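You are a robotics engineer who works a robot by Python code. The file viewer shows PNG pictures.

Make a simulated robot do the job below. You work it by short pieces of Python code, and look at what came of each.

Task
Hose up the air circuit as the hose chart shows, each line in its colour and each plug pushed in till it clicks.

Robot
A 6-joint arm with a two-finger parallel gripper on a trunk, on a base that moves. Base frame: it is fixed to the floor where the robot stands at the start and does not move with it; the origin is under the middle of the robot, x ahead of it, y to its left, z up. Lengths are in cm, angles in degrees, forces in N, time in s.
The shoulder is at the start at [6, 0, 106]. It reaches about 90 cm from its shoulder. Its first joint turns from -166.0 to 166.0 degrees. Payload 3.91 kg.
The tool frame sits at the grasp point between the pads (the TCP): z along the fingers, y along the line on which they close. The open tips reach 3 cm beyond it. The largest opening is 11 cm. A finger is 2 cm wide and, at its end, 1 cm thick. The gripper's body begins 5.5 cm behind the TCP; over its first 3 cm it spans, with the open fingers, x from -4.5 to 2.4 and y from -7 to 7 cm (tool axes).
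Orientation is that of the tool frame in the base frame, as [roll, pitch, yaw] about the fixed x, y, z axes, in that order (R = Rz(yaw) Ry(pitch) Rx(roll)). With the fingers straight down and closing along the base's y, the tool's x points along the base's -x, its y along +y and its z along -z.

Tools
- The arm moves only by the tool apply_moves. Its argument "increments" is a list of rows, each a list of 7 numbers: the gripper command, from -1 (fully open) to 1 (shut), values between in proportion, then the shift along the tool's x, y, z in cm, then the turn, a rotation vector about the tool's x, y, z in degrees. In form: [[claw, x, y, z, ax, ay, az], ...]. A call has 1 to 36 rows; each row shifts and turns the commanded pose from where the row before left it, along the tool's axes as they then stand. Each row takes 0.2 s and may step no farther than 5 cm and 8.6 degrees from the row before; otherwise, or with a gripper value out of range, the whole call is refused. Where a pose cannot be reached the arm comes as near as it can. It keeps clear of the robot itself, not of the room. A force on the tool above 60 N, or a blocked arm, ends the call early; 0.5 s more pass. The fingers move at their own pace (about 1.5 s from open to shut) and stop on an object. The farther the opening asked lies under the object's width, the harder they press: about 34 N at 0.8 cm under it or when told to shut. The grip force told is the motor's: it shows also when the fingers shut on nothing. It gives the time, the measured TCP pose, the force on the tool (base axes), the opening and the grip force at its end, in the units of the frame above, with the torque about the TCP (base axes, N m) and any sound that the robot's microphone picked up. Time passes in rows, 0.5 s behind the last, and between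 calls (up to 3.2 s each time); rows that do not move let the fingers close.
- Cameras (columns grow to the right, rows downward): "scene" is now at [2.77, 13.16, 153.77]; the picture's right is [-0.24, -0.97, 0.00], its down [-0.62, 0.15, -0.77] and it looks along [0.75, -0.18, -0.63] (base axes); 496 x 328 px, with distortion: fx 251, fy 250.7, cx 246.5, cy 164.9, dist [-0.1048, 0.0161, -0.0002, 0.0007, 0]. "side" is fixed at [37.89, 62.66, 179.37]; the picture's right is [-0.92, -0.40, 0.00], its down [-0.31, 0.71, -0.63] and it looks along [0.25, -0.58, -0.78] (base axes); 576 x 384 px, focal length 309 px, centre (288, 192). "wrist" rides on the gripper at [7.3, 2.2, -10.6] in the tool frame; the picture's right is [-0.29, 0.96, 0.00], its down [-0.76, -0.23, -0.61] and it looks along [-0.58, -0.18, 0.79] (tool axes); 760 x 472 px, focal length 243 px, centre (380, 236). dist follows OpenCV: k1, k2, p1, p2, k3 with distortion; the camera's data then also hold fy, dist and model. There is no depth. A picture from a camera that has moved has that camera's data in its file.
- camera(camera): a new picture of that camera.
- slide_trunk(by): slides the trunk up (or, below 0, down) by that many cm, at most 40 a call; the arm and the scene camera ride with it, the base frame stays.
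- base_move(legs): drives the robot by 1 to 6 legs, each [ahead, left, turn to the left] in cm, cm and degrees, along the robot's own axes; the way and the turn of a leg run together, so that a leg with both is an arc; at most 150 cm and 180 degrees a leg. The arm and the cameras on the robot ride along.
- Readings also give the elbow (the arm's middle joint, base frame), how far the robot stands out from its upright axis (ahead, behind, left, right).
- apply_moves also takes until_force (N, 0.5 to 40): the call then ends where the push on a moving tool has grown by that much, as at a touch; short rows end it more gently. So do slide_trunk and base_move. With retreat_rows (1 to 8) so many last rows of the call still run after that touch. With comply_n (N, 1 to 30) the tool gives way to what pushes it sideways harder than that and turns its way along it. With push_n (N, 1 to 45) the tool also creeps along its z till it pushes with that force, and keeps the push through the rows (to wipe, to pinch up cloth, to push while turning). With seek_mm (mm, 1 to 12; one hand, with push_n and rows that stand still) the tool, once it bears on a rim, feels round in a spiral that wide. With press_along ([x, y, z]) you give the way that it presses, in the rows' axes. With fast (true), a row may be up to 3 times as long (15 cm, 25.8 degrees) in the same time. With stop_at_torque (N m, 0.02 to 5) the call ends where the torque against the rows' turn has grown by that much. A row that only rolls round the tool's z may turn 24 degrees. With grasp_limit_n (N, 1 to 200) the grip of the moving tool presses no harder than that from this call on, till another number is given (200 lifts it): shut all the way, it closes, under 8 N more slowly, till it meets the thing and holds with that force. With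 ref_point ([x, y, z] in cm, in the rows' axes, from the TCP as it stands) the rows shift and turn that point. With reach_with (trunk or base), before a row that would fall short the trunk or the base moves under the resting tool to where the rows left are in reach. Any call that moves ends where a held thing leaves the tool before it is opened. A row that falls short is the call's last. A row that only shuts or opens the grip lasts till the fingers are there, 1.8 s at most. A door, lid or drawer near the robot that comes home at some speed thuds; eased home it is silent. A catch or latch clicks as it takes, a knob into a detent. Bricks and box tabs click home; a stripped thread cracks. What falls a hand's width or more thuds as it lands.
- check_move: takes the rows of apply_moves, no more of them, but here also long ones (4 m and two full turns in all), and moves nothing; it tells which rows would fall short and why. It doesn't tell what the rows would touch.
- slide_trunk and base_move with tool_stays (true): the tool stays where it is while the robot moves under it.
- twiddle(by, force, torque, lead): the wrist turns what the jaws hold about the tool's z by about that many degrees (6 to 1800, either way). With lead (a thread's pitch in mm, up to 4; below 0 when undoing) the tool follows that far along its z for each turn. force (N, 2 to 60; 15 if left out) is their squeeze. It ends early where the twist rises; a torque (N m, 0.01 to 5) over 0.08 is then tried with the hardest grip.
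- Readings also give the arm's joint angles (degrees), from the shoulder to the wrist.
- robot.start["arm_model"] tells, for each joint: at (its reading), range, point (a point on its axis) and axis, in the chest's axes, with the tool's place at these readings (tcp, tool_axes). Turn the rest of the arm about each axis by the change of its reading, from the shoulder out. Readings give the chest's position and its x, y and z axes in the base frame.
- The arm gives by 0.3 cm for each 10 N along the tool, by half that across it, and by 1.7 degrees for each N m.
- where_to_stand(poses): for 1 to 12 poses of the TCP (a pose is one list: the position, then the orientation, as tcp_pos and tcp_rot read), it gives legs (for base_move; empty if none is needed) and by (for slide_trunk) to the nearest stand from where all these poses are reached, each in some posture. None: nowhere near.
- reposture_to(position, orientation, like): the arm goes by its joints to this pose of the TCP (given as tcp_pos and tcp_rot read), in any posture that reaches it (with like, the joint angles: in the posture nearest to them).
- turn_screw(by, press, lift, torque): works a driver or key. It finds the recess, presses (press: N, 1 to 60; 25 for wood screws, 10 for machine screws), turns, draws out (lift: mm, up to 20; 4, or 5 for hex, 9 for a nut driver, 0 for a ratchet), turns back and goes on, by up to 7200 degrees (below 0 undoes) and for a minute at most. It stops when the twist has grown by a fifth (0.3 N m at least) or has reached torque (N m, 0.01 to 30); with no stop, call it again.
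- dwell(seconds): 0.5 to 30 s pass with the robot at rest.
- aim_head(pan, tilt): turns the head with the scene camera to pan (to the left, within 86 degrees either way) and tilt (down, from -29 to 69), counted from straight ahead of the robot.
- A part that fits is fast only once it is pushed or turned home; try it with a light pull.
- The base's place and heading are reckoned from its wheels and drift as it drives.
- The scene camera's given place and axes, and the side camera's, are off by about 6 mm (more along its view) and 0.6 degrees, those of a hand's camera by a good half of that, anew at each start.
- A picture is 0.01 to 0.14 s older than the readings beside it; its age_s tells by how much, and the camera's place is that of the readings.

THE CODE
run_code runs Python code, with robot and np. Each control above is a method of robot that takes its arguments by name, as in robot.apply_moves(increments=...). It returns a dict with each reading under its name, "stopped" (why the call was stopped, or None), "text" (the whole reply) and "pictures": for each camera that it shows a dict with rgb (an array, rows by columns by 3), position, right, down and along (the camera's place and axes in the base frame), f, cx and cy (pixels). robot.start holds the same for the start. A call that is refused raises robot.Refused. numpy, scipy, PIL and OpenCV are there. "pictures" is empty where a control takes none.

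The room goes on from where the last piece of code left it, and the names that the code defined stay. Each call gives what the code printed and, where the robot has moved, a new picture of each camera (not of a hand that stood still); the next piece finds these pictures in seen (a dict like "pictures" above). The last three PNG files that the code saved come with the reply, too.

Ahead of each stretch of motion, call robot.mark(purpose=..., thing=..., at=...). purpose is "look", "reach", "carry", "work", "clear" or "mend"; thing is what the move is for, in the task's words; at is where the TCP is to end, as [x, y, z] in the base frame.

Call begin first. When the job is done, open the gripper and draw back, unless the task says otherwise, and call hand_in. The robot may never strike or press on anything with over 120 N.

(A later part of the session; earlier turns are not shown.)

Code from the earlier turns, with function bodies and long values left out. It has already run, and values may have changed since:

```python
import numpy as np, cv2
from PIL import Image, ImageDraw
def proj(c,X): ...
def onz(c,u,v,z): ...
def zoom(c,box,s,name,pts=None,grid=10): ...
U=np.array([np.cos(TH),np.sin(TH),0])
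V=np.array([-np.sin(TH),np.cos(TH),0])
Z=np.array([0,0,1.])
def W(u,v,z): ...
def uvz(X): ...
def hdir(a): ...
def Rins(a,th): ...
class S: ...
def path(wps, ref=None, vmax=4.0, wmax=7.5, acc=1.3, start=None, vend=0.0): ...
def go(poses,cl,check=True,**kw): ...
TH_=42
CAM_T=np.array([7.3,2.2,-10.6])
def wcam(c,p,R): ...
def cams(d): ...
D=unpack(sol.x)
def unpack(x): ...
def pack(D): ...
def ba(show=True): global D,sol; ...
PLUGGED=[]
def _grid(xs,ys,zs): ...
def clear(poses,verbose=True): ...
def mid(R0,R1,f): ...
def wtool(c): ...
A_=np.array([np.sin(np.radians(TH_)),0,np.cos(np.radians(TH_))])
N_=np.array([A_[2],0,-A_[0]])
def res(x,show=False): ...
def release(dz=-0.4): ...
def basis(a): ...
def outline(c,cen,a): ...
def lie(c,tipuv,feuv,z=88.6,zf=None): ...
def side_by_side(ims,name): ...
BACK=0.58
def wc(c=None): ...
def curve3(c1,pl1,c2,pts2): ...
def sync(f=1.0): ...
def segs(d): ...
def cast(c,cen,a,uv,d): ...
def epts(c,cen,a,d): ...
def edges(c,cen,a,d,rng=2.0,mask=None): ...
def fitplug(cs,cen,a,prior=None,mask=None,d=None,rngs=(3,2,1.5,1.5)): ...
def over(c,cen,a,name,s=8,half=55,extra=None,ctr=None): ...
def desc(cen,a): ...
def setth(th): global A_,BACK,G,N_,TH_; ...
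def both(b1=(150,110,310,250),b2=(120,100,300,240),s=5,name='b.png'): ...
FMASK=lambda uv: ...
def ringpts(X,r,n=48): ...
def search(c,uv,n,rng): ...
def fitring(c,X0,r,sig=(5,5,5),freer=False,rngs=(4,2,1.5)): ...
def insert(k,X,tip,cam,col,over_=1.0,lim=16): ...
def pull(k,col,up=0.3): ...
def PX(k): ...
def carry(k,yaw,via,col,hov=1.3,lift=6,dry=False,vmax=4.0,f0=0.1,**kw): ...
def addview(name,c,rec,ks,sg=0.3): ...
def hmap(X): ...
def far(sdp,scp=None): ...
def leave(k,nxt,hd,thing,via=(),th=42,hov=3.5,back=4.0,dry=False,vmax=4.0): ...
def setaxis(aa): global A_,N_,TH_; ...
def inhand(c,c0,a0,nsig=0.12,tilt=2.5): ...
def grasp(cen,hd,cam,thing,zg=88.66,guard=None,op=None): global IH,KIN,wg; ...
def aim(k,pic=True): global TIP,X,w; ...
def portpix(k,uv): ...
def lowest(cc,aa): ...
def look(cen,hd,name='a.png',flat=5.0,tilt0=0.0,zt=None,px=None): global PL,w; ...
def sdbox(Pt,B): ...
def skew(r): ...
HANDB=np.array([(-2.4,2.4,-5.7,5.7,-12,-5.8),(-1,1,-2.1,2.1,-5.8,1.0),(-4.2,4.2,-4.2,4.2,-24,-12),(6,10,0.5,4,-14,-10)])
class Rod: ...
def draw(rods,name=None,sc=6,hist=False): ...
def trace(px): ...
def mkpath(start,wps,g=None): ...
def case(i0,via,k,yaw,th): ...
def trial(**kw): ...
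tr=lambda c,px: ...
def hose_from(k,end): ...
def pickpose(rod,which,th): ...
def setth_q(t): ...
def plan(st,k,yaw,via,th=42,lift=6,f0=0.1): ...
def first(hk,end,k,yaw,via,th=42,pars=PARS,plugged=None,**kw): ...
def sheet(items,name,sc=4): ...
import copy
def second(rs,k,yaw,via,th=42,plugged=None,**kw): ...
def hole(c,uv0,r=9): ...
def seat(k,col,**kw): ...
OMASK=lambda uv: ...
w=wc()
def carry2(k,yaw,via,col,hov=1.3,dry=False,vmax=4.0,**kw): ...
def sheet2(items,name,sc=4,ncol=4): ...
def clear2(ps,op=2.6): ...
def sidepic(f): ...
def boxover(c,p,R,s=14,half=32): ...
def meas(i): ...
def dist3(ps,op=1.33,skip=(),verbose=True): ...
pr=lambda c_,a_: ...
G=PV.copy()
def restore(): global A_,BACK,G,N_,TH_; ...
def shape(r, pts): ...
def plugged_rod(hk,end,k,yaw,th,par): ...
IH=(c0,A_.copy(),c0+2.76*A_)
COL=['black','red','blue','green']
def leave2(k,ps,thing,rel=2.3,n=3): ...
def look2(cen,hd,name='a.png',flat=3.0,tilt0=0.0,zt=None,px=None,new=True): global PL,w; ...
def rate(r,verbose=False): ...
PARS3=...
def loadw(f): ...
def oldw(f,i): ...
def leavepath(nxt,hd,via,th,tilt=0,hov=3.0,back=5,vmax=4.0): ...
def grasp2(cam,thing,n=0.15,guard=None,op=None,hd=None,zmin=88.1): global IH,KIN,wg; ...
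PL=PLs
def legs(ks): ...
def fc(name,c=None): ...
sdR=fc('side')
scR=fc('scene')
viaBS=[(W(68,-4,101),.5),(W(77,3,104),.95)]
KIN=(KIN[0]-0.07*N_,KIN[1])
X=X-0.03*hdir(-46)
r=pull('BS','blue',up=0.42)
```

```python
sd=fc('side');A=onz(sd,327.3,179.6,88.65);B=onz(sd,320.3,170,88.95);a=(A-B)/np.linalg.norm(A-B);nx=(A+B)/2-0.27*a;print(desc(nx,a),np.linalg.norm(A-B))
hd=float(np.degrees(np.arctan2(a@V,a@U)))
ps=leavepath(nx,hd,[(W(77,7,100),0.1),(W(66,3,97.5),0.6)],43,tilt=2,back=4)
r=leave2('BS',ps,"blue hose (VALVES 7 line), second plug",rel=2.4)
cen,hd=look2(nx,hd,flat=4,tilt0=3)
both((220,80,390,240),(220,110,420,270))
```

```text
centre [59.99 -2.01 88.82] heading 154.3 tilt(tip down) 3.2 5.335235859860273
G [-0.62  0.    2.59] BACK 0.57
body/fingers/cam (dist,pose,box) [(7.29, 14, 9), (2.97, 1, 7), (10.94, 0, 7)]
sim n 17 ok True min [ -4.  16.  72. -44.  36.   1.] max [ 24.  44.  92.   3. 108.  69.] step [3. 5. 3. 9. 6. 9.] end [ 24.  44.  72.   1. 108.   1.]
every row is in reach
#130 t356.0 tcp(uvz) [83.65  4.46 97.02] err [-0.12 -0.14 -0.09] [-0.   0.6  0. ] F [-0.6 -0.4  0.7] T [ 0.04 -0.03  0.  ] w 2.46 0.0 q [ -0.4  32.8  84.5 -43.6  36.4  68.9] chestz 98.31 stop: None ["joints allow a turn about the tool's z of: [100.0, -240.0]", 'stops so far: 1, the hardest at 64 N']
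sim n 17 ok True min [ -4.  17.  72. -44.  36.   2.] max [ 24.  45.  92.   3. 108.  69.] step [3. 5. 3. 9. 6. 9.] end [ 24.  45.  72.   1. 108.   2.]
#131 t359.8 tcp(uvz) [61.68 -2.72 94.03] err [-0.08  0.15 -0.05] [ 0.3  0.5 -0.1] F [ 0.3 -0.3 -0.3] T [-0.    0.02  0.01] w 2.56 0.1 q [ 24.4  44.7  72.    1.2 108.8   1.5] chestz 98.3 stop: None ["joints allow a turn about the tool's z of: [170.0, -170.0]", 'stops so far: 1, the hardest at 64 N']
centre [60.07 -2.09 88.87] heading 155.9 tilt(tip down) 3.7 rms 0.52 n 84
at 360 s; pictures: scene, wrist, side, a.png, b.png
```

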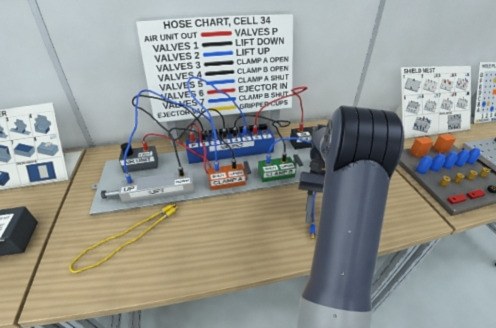

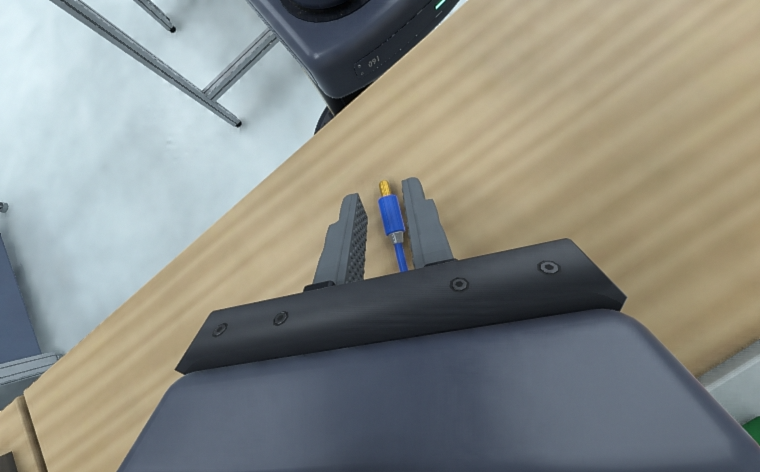

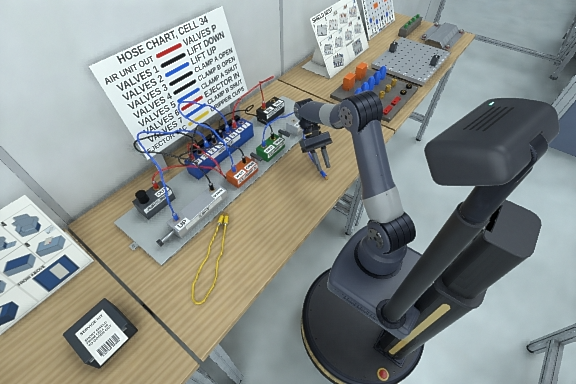

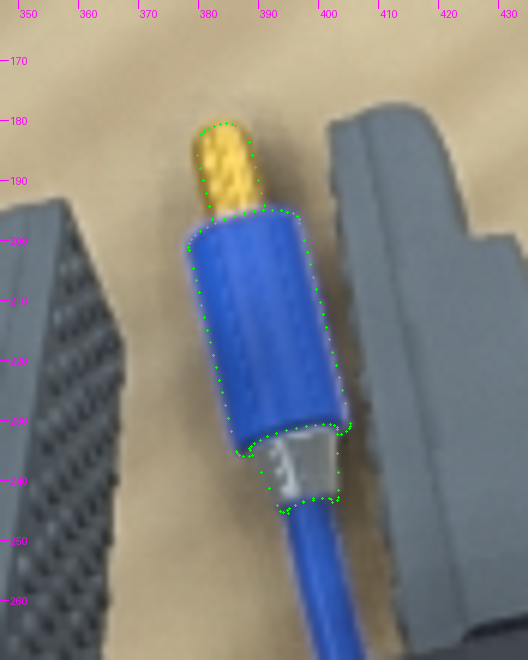

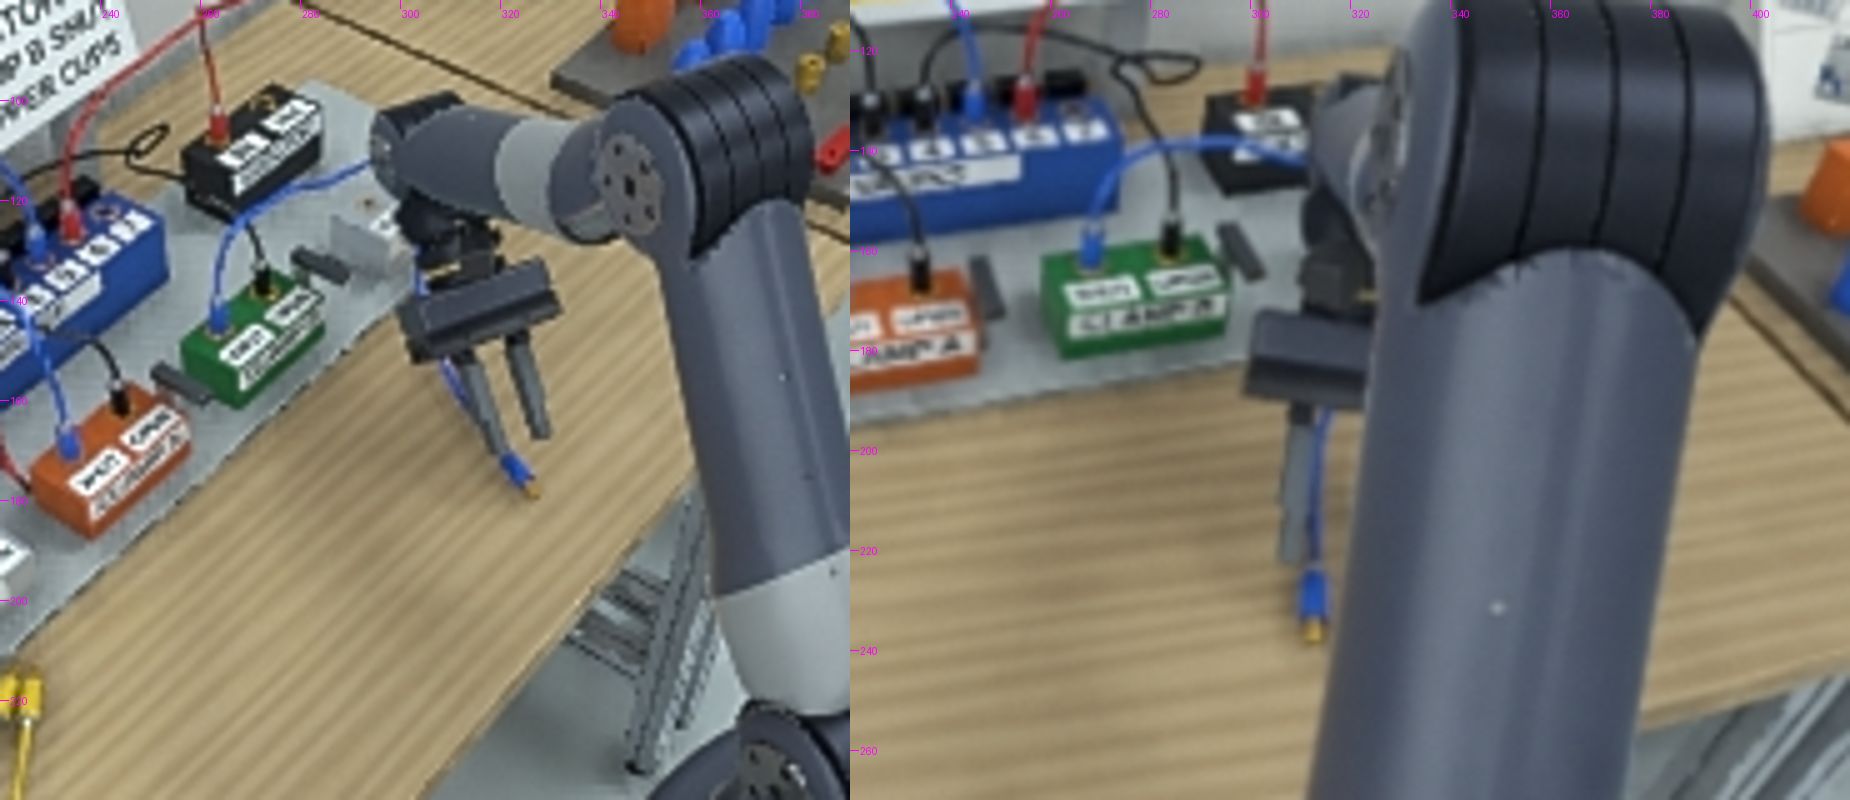

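```python
SAVE=(TH_,G.copy(),A_.copy(),N_.copy(),BACK);PLs=PL
K3b=curve3(sdR,[(272.3,133),(271.3,128),(268.5,123.5),(263,119.5),(256,116),(249.5,114),(246,112),(245.7,110),(248,107),(252,105)],scR,[(285,150),(284,141),(281.5,134),(277.5,128),(273,123)])
K3a=curve3(sdR,[(219.5,126),(219.7,121),(224,115),(232,112),(239,110.5),(246,110.5),(251,109),(253,106)],scR,[(247,115.3),(256,116.5),(265,119),(272,122),(280,126)])
def second2(rs,k,yaw,wps,th=42):
    out=[]
    for r0 in rs:
        r=copy.deepcopy(r0)
        st=pickpose(r,1,th);Ri=Rins(yaw,th);g0=st[0]+st[1]@G
        w_=[(g0+Z*6,mid(st[1],Ri,0.1))]+[(W(*p),mid(st[1],Rins(y_,th),f)) for p,f,y_ in wps]+[(PX(k)+Z*4.6,Ri),(PX(k)+Z*1.95,Ri)]
        ps=mkpath(st,w_);r.follow(ps,which=1,settle=10);r.pose=ps[-1];out.append(r)
    print(k,yaw,'fmax',[round(float(r.fmax),1) for r in out],'apex',[r.nodes()[r.n//2].round().tolist() for r in out]);return out
def view3(rs,sc=9,u0=70,u1=112,v0=-22,v1=24,z0=90,z1=128):
    Wd=(v1-v0)*sc;im=Image.new('RGB',(Wd,(u1-u0+z1-z0)*sc),'white');d=ImageDraw.Draw(im)
    f=lambda X:[((v1-x[1])*sc,(u1-x[0])*sc) for x in X];f2=lambda X:[((v1-x[1])*sc,(u1-u0+z1-x[2])*sc) for x in X]
    p,R=rs[0].pose
    for b in HANDB:
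        C=uvz(p+_grid(b[0:2],b[2:4],b[4:6])@R.T)
        for ff in(f,f2):
            h=cv2.convexHull(np.array(ff(C),'float32'))[:,0];d.line([tuple(x) for x in h]+[tuple(h[0])],fill='gray')
    for k in D['port']:
        for ff in(f,f2):
            x,y=ff([D['port'][k]])[0];d.ellipse([x-4,y-4,x+4,y+4],outline='orange')
    for r,c in zip(rs,COL):
        for ff in(f,f2): d.line(ff(r.nodes()),fill=c,width=2)
    return im
base=first('b3','a','BS',-38,[((68,-4,101),.5),((77,3,104),.95)],pars=PARS3[:3],plugged=[k for k in PLUGGED if k!='BS'])
ims=[]
for yaw,wps in [(-18,[((66,-7,105),.6,0),((77,-7,110),1,0),((89,-1,109),1,-8),((94,2.3,104),1,-18),((97,1.4,101.8),1,-18)]),
                (-18,[((66,-7,108),.6,0),((78,-7,115),1,0),((91,-1,113),1,-8),((94.5,2.2,105),1,-18),((97,1.4,101.8),1,-18)]),
                (-5,[((66,-7,105),.6,0),((77,-7,110),1,0),((89,-1,109),1,0),((94,1,104),1,-5),((97,0.6,101.8),1,-5)]),
                (-22,[((64,2,105),.6,-22),((76,9,109),1,-22),((87,6.5,105),1,-22),((95.8,2.2,101.9),1,-22)])]:
    ims.append(view3(second2(base,'V7',yaw,wps)))
side_by_side(ims,'a.png');restore();PL=PLs
```

```text
(285, 150) [85.35 -1.86 98.  ] [0.01, 0.01] [272. 130.]
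(284, 141) [ 86.49  -1.63 100.78] [0.01, 0.01] [269. 124.]
(281.5, 134) [ 90.21  -2.05 101.1 ] [0.0, 0.0] [262. 119.]
(277.5, 128) [ 94.83  -2.24 100.68] [0.0, 0.0] [254. 115.]
(273, 123) [ 97.76  -1.51 101.12] [0.0, 0.0] [247. 113.]
(247, 115.3) [102.22   6.95 102.83] [0.01, 0.01] [224. 115.]
(256, 116.5) [102.84   3.42 101.59] [0.01, 0.01] [229. 113.]
(265, 119) [104.07  -0.49  99.45] [0.01, 0.01] [235. 111.]
(272, 122) [107.    -4.44  96.05] [0.01, 0.01] [237. 111.]
(280, 126) [112.59 -10.26  90.28] [0.0, 0.0] [239. 111.]
b3 a BS -38 [[61.2, -1.8, 89.0, 151.6, 6.8], [62.3, -0.9, 88.9, 148.9, 6.4], [62.5, -2.0, 89.0, 150.4, 11.1]] min u 57.8
V7 -18 fmax [0.3, 0.7, 0.3] apex [[95.0, 17.0, 117.0], [95.0, 17.0, 117.0], [95.0, 16.0, 118.0]]
V7 -18 fmax [0.3, 0.3, 0.3] apex [[95.0, 17.0, 117.0], [95.0, 17.0, 117.0], [95.0, 16.0, 118.0]]
V7 -5 fmax [0.3, 0.4, 0.3] apex [[96.0, 17.0, 117.0], [96.0, 18.0, 116.0], [93.0, 11.0, 121.0]]
V7 -22 fmax [0.4, 0.3, 0.4] apex [[88.0, -6.0, 122.0], [88.0, -6.0, 121.0], [88.0, -5.0, 122.0]]
at 360 s; pictures: a.png
```

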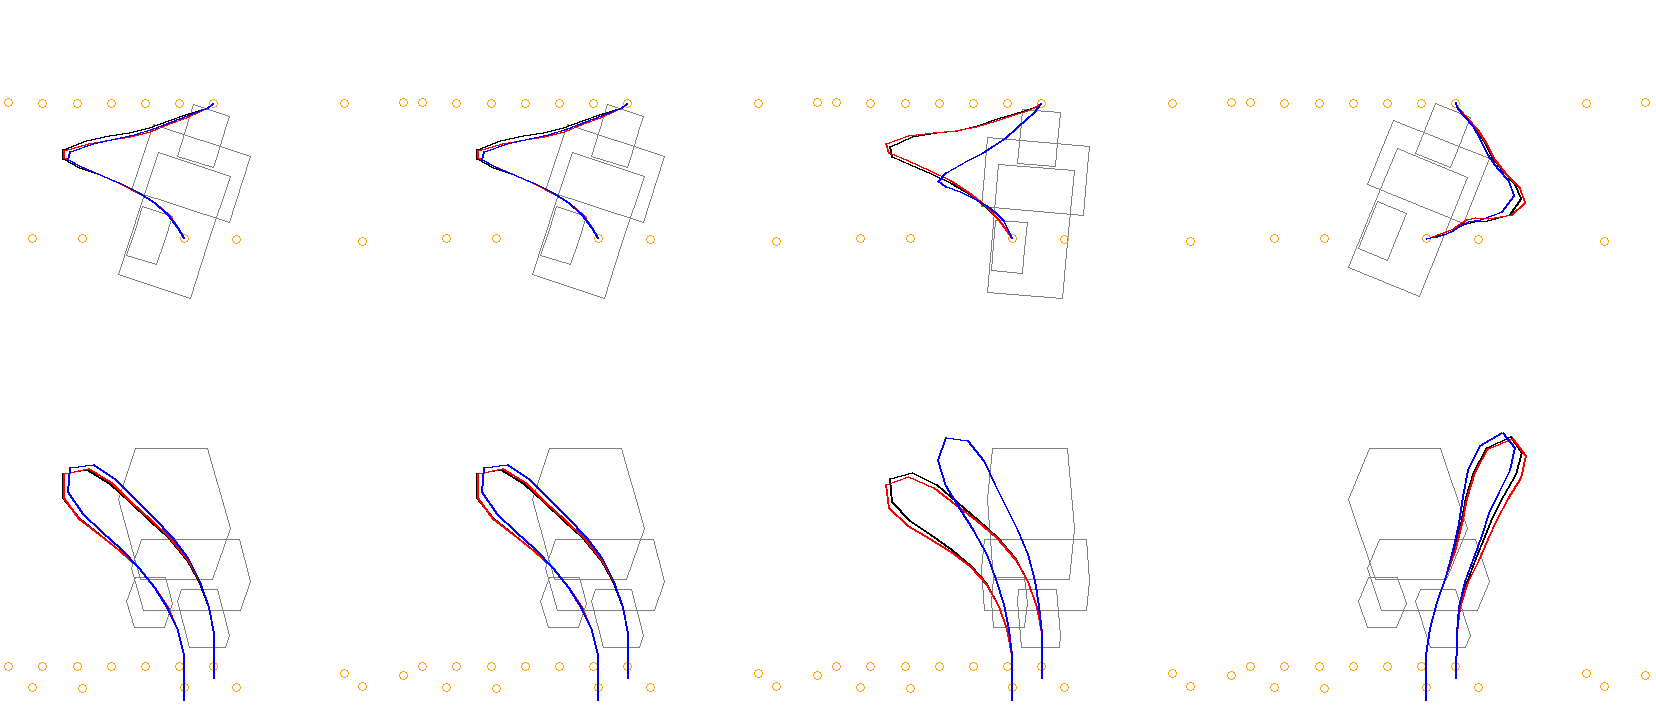

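```python
setth(42)
r=grasp2(w,"blue hose (VALVES 7 line), second plug",n=0.13)
Ri=Rins(0,TH_);R0=S.R.copy();g0=S.p+S.R@G
ps=path([(g0+Z*6,mid(R0,Ri,0.12)),(W(66,-6,105),mid(R0,Ri,.6)),(W(77,-6.5,110),Ri)],vmax=3.5);dist3(ps[2:]);print(len(ps))
robot.mark(purpose="carry",thing="blue hose plug to VALVES 7",at=list(ps[-1][0]))
r=go(ps,1.0)
both((190,40,370,200),(190,50,390,210))
```

```text
G [-0.62  0.    2.58] BACK 0.57
body/fingers/cam (dist,pose,box) [(4.87, 0, 0), (0.15, 0, 0), (14.71, 0, 9)]
sim n 6 ok True min [ 24.  45.  72.   0. 104.   0.] max [ 24.  47.  73.   1. 109.   2.] step [0. 1. 1. 1. 2. 1.] end [ 24.  47.  73.   0. 104.   0.]
#132 t361.5 tcp(uvz) [61.86 -3.02 91.15] err [-0.07 -0.07  0.03] [-0.2  0.4 -0.2] F [-0.3 -0.1 -0.7] T [ 0.   -0.01  0.  ] w 1.32 33.6 q [ 24.   46.9  73.3   0.2 104.    0.7] chestz 98.29 stop: None ['mean force: [0.18, -0.22, -0.14]', "joints allow a turn about the tool's z of: [170.0, -170.0]", 'stops so far: 1, the hardest at 64 N']
G [60.66 -2.49 88.86]
by kinematics: s 0.69 n 0.06 angle 42.1
in hand: centre s 0.61 n 0.05 | tip s 3.37 n 0.11 y 0.07 | angle 43.3 yaw 0.2 rms 0.48
body/fingers/cam (dist,pose,box) [(10.97, 0, 9), (6.07, 0, 0), (20.79, 0, 9)]
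15
sim n 15 ok True min [ 24.  12.  73.   0.  46. -42.] max [ 30.  47.  84.  27. 104.   1.] step [1. 6. 2. 5. 7. 5.] end [ 29.  14.  84.  27.  46. -42.]
#133 t365.7 tcp(uvz) [ 74.82  -6.61 111.47] err [ 0.02 -0.11 -0.01] [ 0.1  0.2 -0.3] F [ 0.7 -1.1  0.1] T [-0.01  0.08 -0.01] w 1.31 34.2 q [ 29.2  13.8  84.3  26.7  46.2 -41. ] chestz 98.29 stop: None ["joints allow a turn about the tool's z of: [210.0, -130.0]", 'stops so far: 1, the hardest at 64 N']
at 366 s; pictures: scene, wrist, side, a.png, b.png
```

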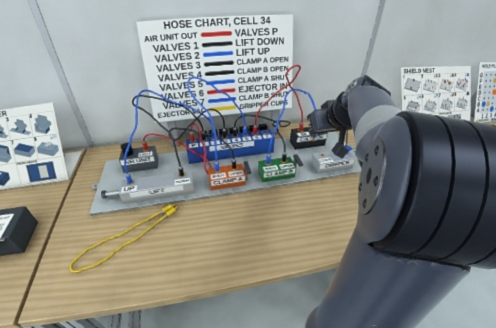

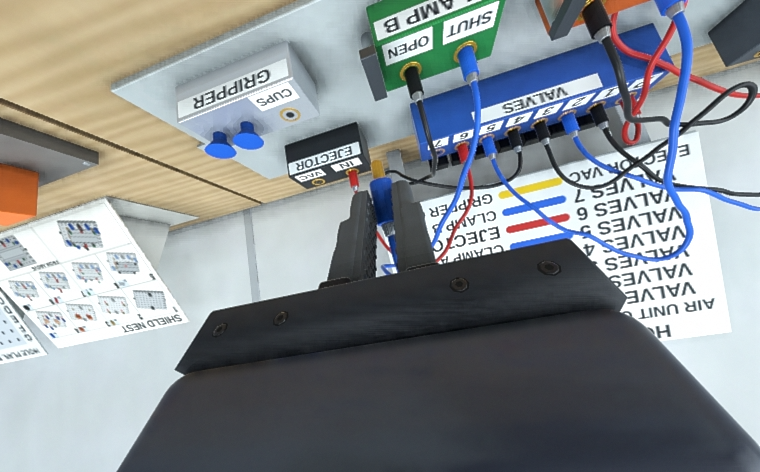

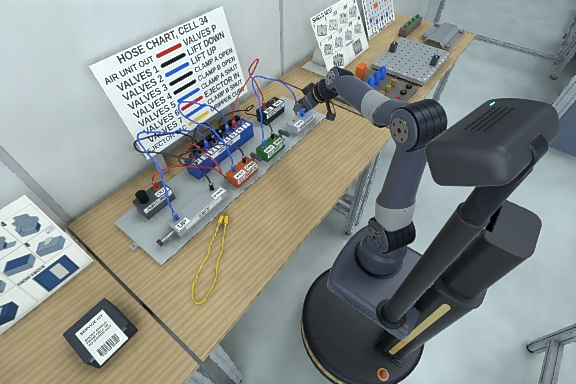

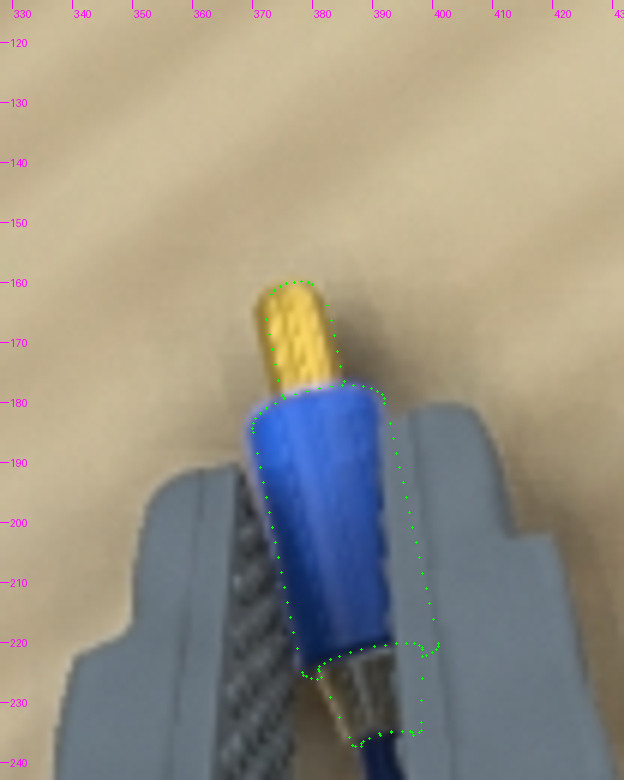

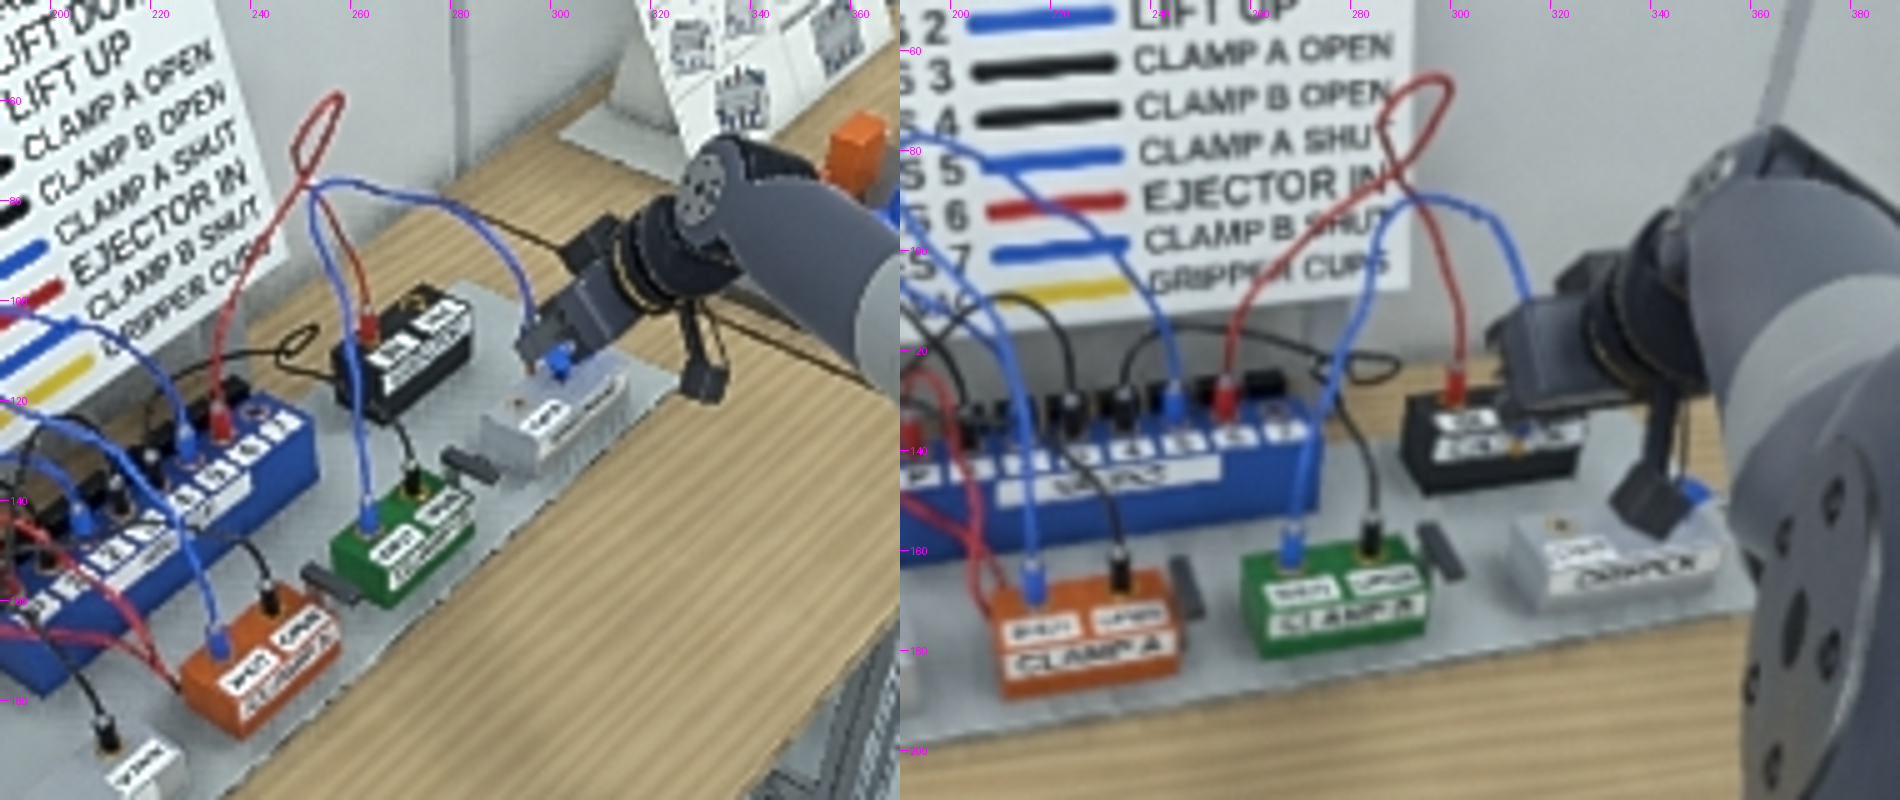

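```python
sd=fc('side');sc=fc('scene')
side_by_side([zoom(sd,(225,50,310,150),9,None),zoom(sc,(245,55,330,165),8,None)],'a.png')
B3=curve3(sd,[(263.5,141),(261.5,125),(260.5,108),(257,97),(253,85),(252.5,79),(254,77)],sc,[(268.5,153),(270,143),(274,129),(279,116),(285,104),(286.5,94)])
B3b=curve3(sd,[(252.5,79),(254,77),(258,76.3),(267,78),(278,80),(286,85),(293,94),(296,103)],sc,[(290,90.5),(295,89.5),(302,91),(308,93.5),(313,103)])
R2=curve3(sd,[(234,120),(234.5,106),(239,94),(245,84),(250,76),(255,68),(258,60)],sc,[(255.5,122),(257,111),(264,101),(275,92),(288,83),(296,76)])
R2b=curve3(sd,[(263.7,101),(262,93),(258,85),(252,77),(248.5,70),(252,64),(257,59)],sc,[(301.5,122),(302,110),(298,98),(292,87),(287,77)])
```

```text
(268.5, 153) [84.94  3.89 97.97] [0.02, 0.02] [263. 139.]
(270, 143) [ 85.55   3.41 101.39] [0.0, 0.0] [262. 130.]
(274, 129) [ 86.93   1.97 105.47] [0.01, 0.01] [261. 118.]
(279, 116) [ 8.8880e+01 -5.0000e-02  1.0876e+02] [0.01, 0.01] [260. 107.]
(285, 104) [ 93.91  -3.72 110.09] [0.02, 0.02] [256.  94.]
(286.5, 94) [ 95.92  -4.69 112.57] [0.02, 0.02] [253.  85.]
(290, 90.5) [ 70.26   5.35 125.14] [0.0, 0.0] [292.  92.]
(295, 89.5) [ 99.73  -9.24 112.24] [0.0, 0.0] [254.  78.]
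(302, 91) [ 99.05 -11.61 111.79] [0.0, 0.0] [259.  76.]
(308, 93.5) [ 93.17 -10.93 113.44] [0.0, 0.0] [269.  78.]
(313, 103) [116.73 -26.5   97.71] [0.01, 0.01] [254.  78.]
(255.5, 122) [ 99.14   4.58 101.46] [0.03, 0.03] [234. 118.]
(257, 111) [ 98.2    4.41 106.29] [0.03, 0.03] [234. 109.]
(264, 101) [ 98.12   2.14 109.76] [0.0, 0.0] [237.  98.]
(275, 92) [ 98.01  -1.46 112.7 ] [0.02, 0.02] [243.  87.]
(288, 83) [ 97.75  -5.59 115.55] [0.01, 0.01] [250.  76.]
(296, 76) [ 96.92  -7.72 118.04] [0.02, 0.02] [255.  68.]
(301.5, 122) [ 99.02 -13.23  99.5 ] [0.05, 0.05] [264. 101.]
(302, 110) [ 99.89 -13.1  103.98] [0.01, 0.01] [261.  91.]
(298, 98) [ 99.96 -10.9  108.86] [0.0, 0.0] [257.  83.]
(292, 87) [ 99.2   -7.8  113.45] [0.0, 0.0] [252.  77.]
(287, 77) [ 97.54  -4.95 117.69] [0.01, 0.01] [249.  71.]
at 366 s; pictures: a.png
```

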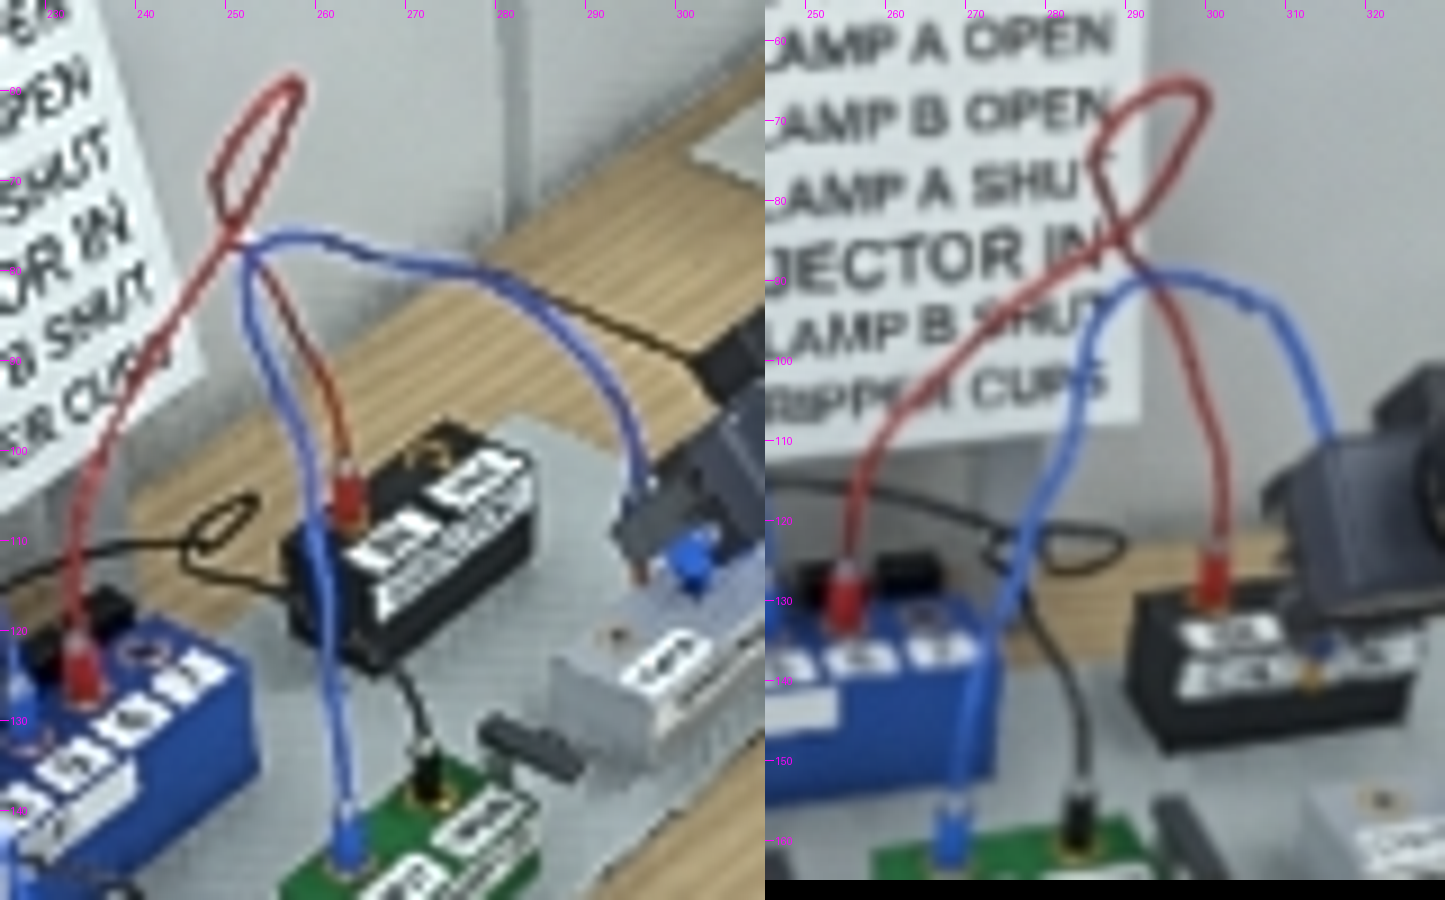

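```python
ps=path([(W(85,-7,113.5),Rins(0,TH_)),(W(92.5,-2,112),Rins(-6,TH_))],vmax=3.0);dist3(ps);print(len(ps))
robot.mark(purpose="carry",thing="blue hose plug to VALVES 7",at=list(ps[-1][0]))
r=go(ps,1.0)
both((170,30,350,190),(170,30,370,190))
```

```text
body/fingers/cam (dist,pose,box) [(18.63, 8, 32), (13.16, 0, 9), (18.67, 8, 26)]
9
sim n 9 ok True min [ 14.  14.  55.   7.  46. -41.] max [ 29.  33.  84.  27.  53. -11.] step [3. 4. 6. 4. 2. 7.] end [ 14.  33.  55.   7.  50. -11.]
#134 t367.9 tcp(uvz) [ 90.28  -1.82 113.4 ] err [-0.03 -0.05 -0.08] [-0.1  0.2  0.1] F [ 0.9 -0.4 -0.2] T [-0.    0.02 -0.01] w 1.31 34.1 q [ 14.6  32.8  55.3   7.2  49.8 -11.1] chestz 98.3 stop: None ["joints allow a turn about the tool's z of: [180.0, -160.0]", 'stops so far: 1, the hardest at 64 N']
at 368 s; pictures: scene, wrist, side, b.png
```

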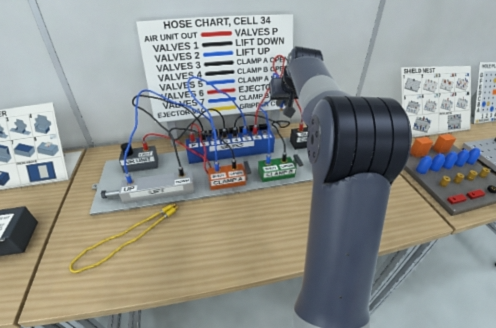

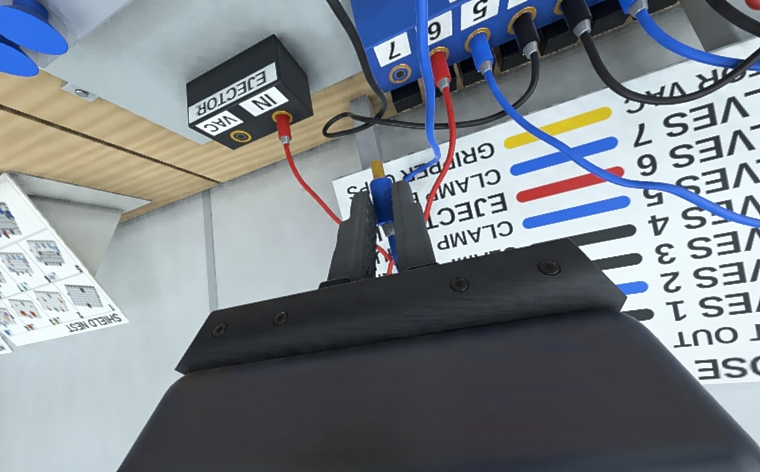

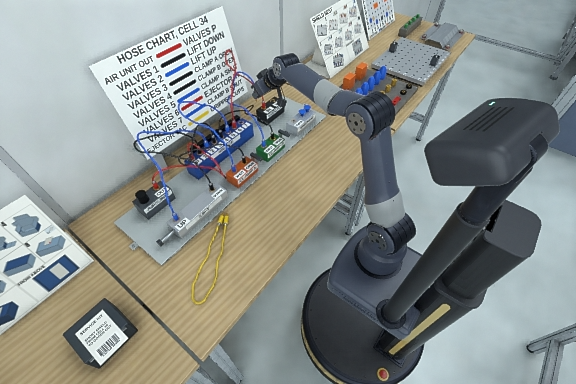

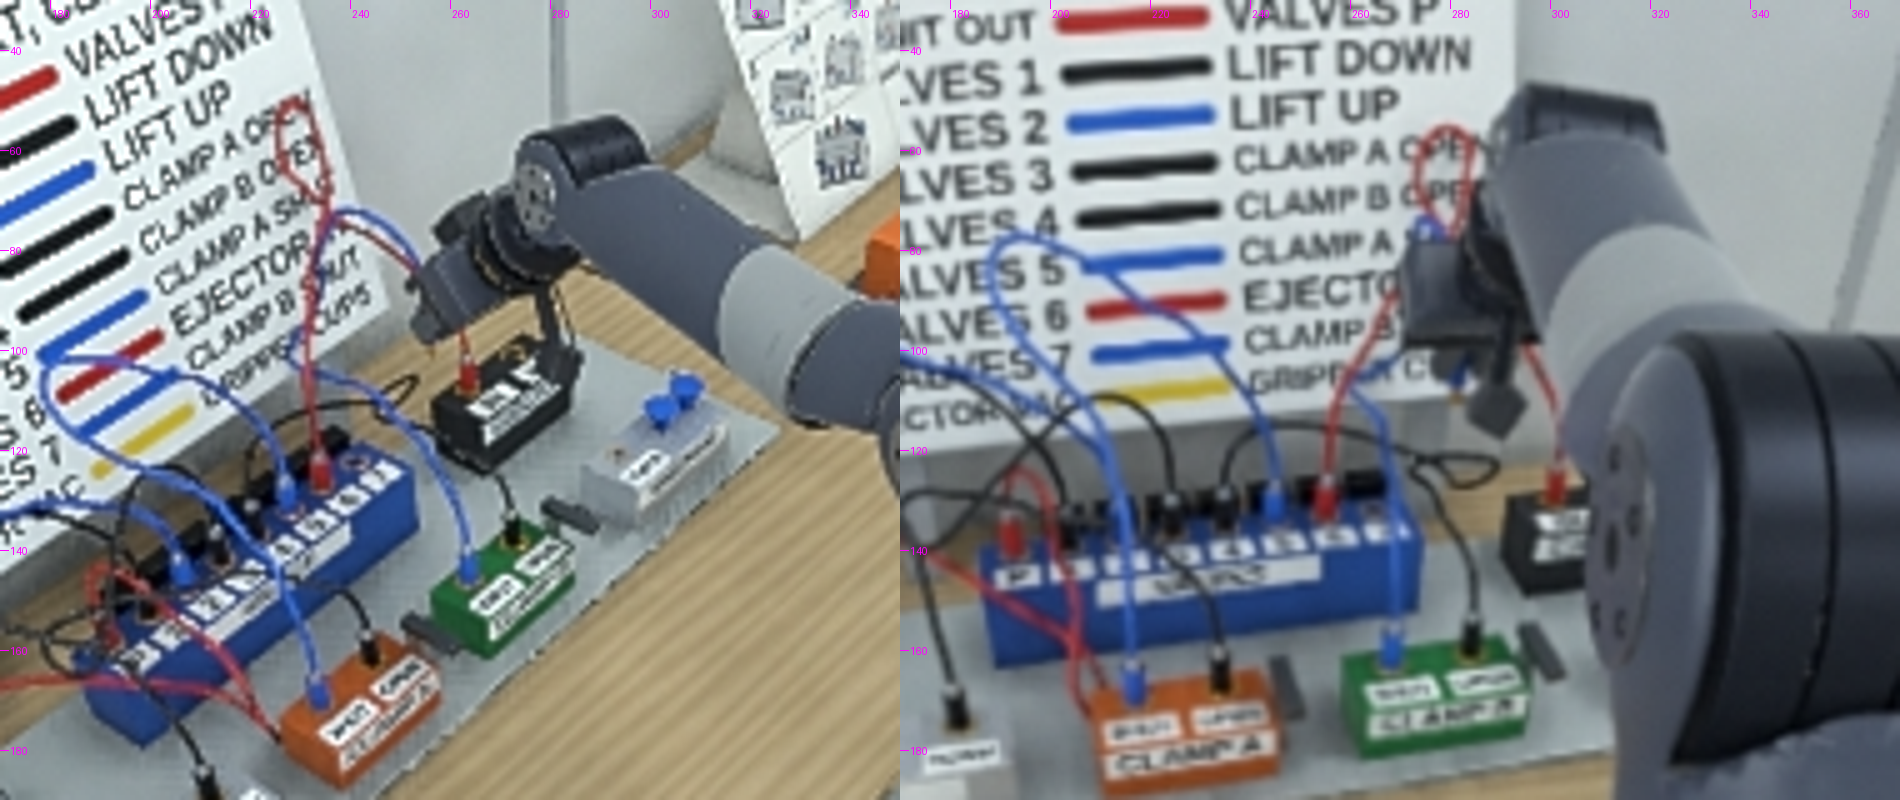

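```python
sd=fc('side');sc=fc('scene');w5=wc()
B3=curve3(sd,[(263.5,141),(261,130),(256,121),(248,113),(240,107),(233,104),(228,100.5),(229,96),(232,86)],sc,[(268.5,150),(268.5,140),(268.5,127),(267,116),(263,110),(260.5,107)])
K3=curve3(w5,[(535,55),(534,80),(520,104),(495,118),(460,125),(420,126),(385,121),(352,116),(335,117),(324,129)],sd,[(224,115),(232,112),(239,110.3),(245,110.2)])
K3c=curve3(w5,[(330,0),(345,28),(358,50),(368,78),(380,95),(385,107),(378,120),(355,131),(333,135),(324,129)],sd,[(258,117),(250,114.5),(246,112.5),(245.5,110),(248,107),(252,105)])
zoom(w5,(300,0,560,200),5,'a.png')
for yaw in(0,4,8):
    Ri=Rins(yaw,TH_);p=PX('V7')+Z*2.0-Ri@G;print(yaw,'cam',uvz(p+Ri@CAM_T).round(1),end=' ');dist3([(p,Ri)],2.2)
```

```text
(268.5, 150) [85.32  3.82 98.91] [0.02, 0.02] [262. 136.]
(268.5, 140) [ 86.19   3.75 102.17] [0.03, 0.03] [260. 129.]
(268.5, 127) [ 90.35   2.63 104.3 ] [0.0, 0.0] [253. 118.]
(267, 116) [ 96.91   1.17 104.66] [0.0, 0.0] [243. 109.]
(263, 110) [ 99.56   1.89 105.69] [0.0, 0.0] [237. 106.]
(260.5, 107) [101.2    2.34 106.1 ] [0.0, 0.0] [233. 104.]
(224, 115) [101.87   7.03 103.24] [0.0, 0.0] [486. 120.]
(232, 112) [102.37   2.36 101.65] [0.0, 0.0] [434. 126.]
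(239, 110.3) [120.98 -18.06  82.08] [0.01, 0.01] [326. 127.]
(245, 110.2) [111.07 -12.94  89.6 ] [0.0, 0.0] [329. 123.]
(258, 117) [ 91.83  -1.46 101.74] [0.01, 0.01] [362.  62.]
(250, 114.5) [ 96.17  -1.46 100.96] [0.01, 0.01] [380.  95.]
(246, 112.5) [ 98.83  -1.92 100.44] [0.0, 0.0] [383. 111.]
(245.5, 110) [100.66  -3.54  99.9 ] [0.0, 0.0] [373. 122.]
(248, 107) [107.85 -12.04  93.31] [0.0, 0.0] [327. 131.]
(252, 105) [101.69  -8.63  98.88] [0.1, 0.1] [333. 135.]
0 cam [ 85.7   2.4 102.3] body/fingers/cam (dist,pose,box) [(6.36, 0, 31), (0.57, 0, 12), (3.47, 0, 32)]
4 cam [ 85.6   1.4 102.3] body/fingers/cam (dist,pose,box) [(6.5, 0, 31), (0.57, 0, 12), (3.34, 0, 26)]
8 cam [ 85.5   0.3 102.3] body/fingers/cam (dist,pose,box) [(6.65, 0, 31), (0.57, 0, 12), (3.13, 0, 26)]
at 368 s; pictures: a.png
```

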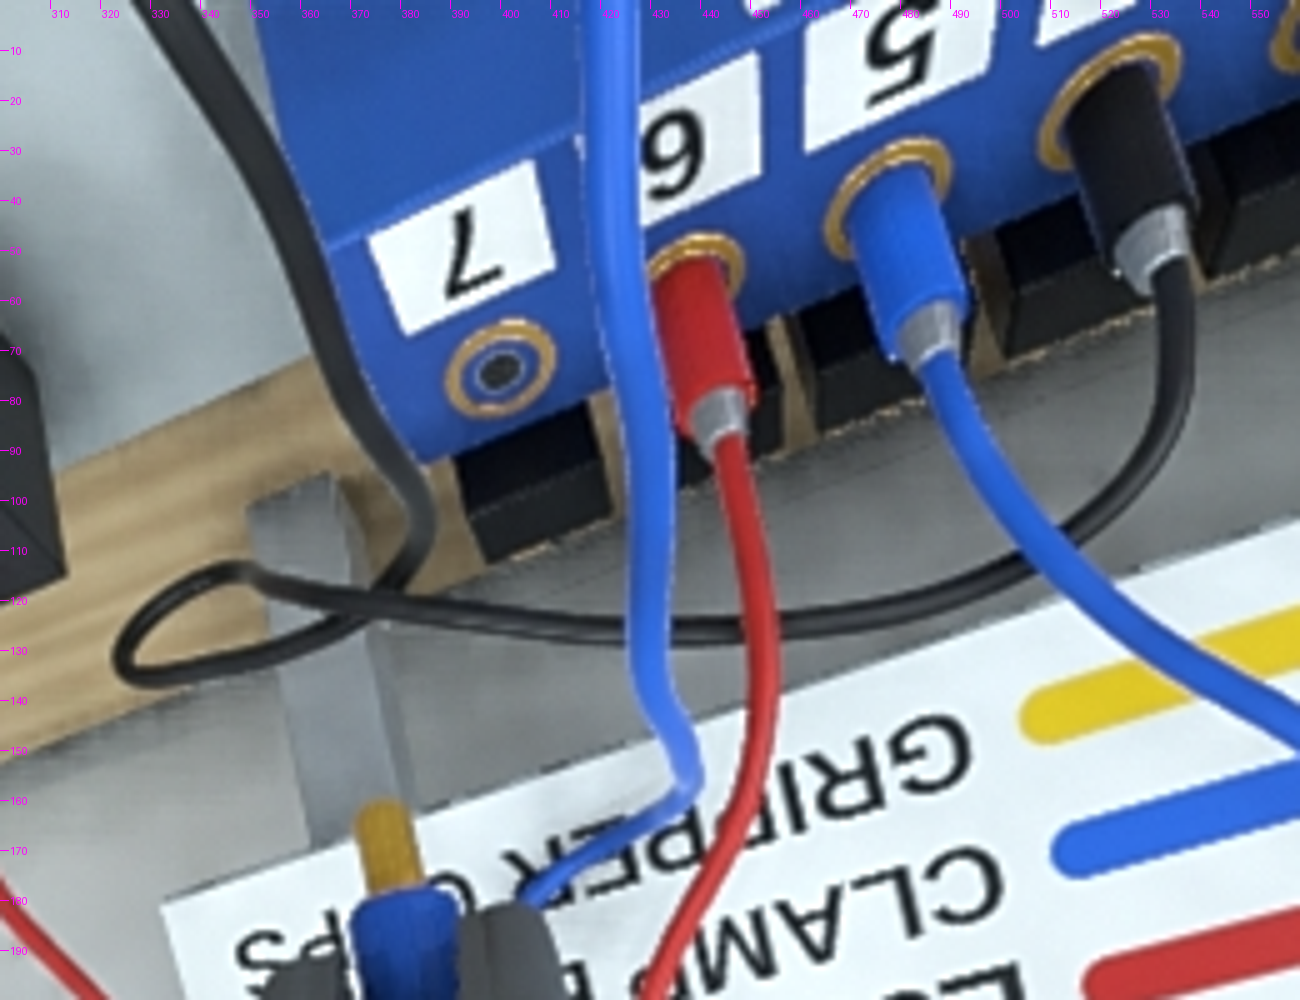

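```python
import inspect
w=wc()
from PIL import Image
Image.fromarray(w['rgb']).resize((1520,944),Image.LANCZOS).save('a.png')
s_=fc('side');c_=fc('scene')
zoom(s_,(230,120,430,280),6,'b.png')
print(proj(c_,W(92,0,100)[None]),proj(s_,W(92,0,100)[None]))
print(uvz(S.p+S.R@G),TH_)
ps=carry2('V7',6,[(W(96,-0.8,105),1),(W(98.6,-0.2,101.8),1)],'blue',vmax=2.5,dry=True)
for p,R in ps: print(uvz(p+R@G).round(2), uvz(p+R@IH[2]).round(2))
dist3(ps,skip=())
```

```text
[273.72705125 134.67063871] [255.6221775  122.23196036]
[ 92.5  -2.  112. ] 42.67222080469564
clear [('body', 14.0, 3), ('cam', 6.5, 7), ('fing', 3.2, 7)]
sim n 8 ok True min [ 14.  33.  46.   7.  44. -30.] max [ 16.  50.  56.  20.  50. -11.] step [1. 3. 3. 5. 2. 7.] end [ 14.  50.  46.  19.  44. -28.]
[ 92.74  -1.89 111.33] [ 92.67  -1.82 107.96]
[ 93.46  -1.6  109.58] [ 93.39  -1.53 106.21]
[ 94.48  -1.25 107.54] [ 94.4   -1.19 104.17]
[ 95.63  -0.91 105.59] [ 95.55  -0.84 102.22]
[ 96.88  -0.58 103.7 ] [ 96.8   -0.51 100.33]
[ 98.37  -0.25 102.  ] [98.29 -0.19 98.63]
[9.9910e+01 5.0000e-02 1.0095e+02] [99.84  0.11 97.58]
[100.55   0.16 100.65] [100.47   0.22  97.28]
body/fingers/cam (dist,pose,box) [(8.5, 7, 31), (1.48, 7, 31), (5.83, 7, 26)]
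at 368 s; pictures: a.png, b.png
```

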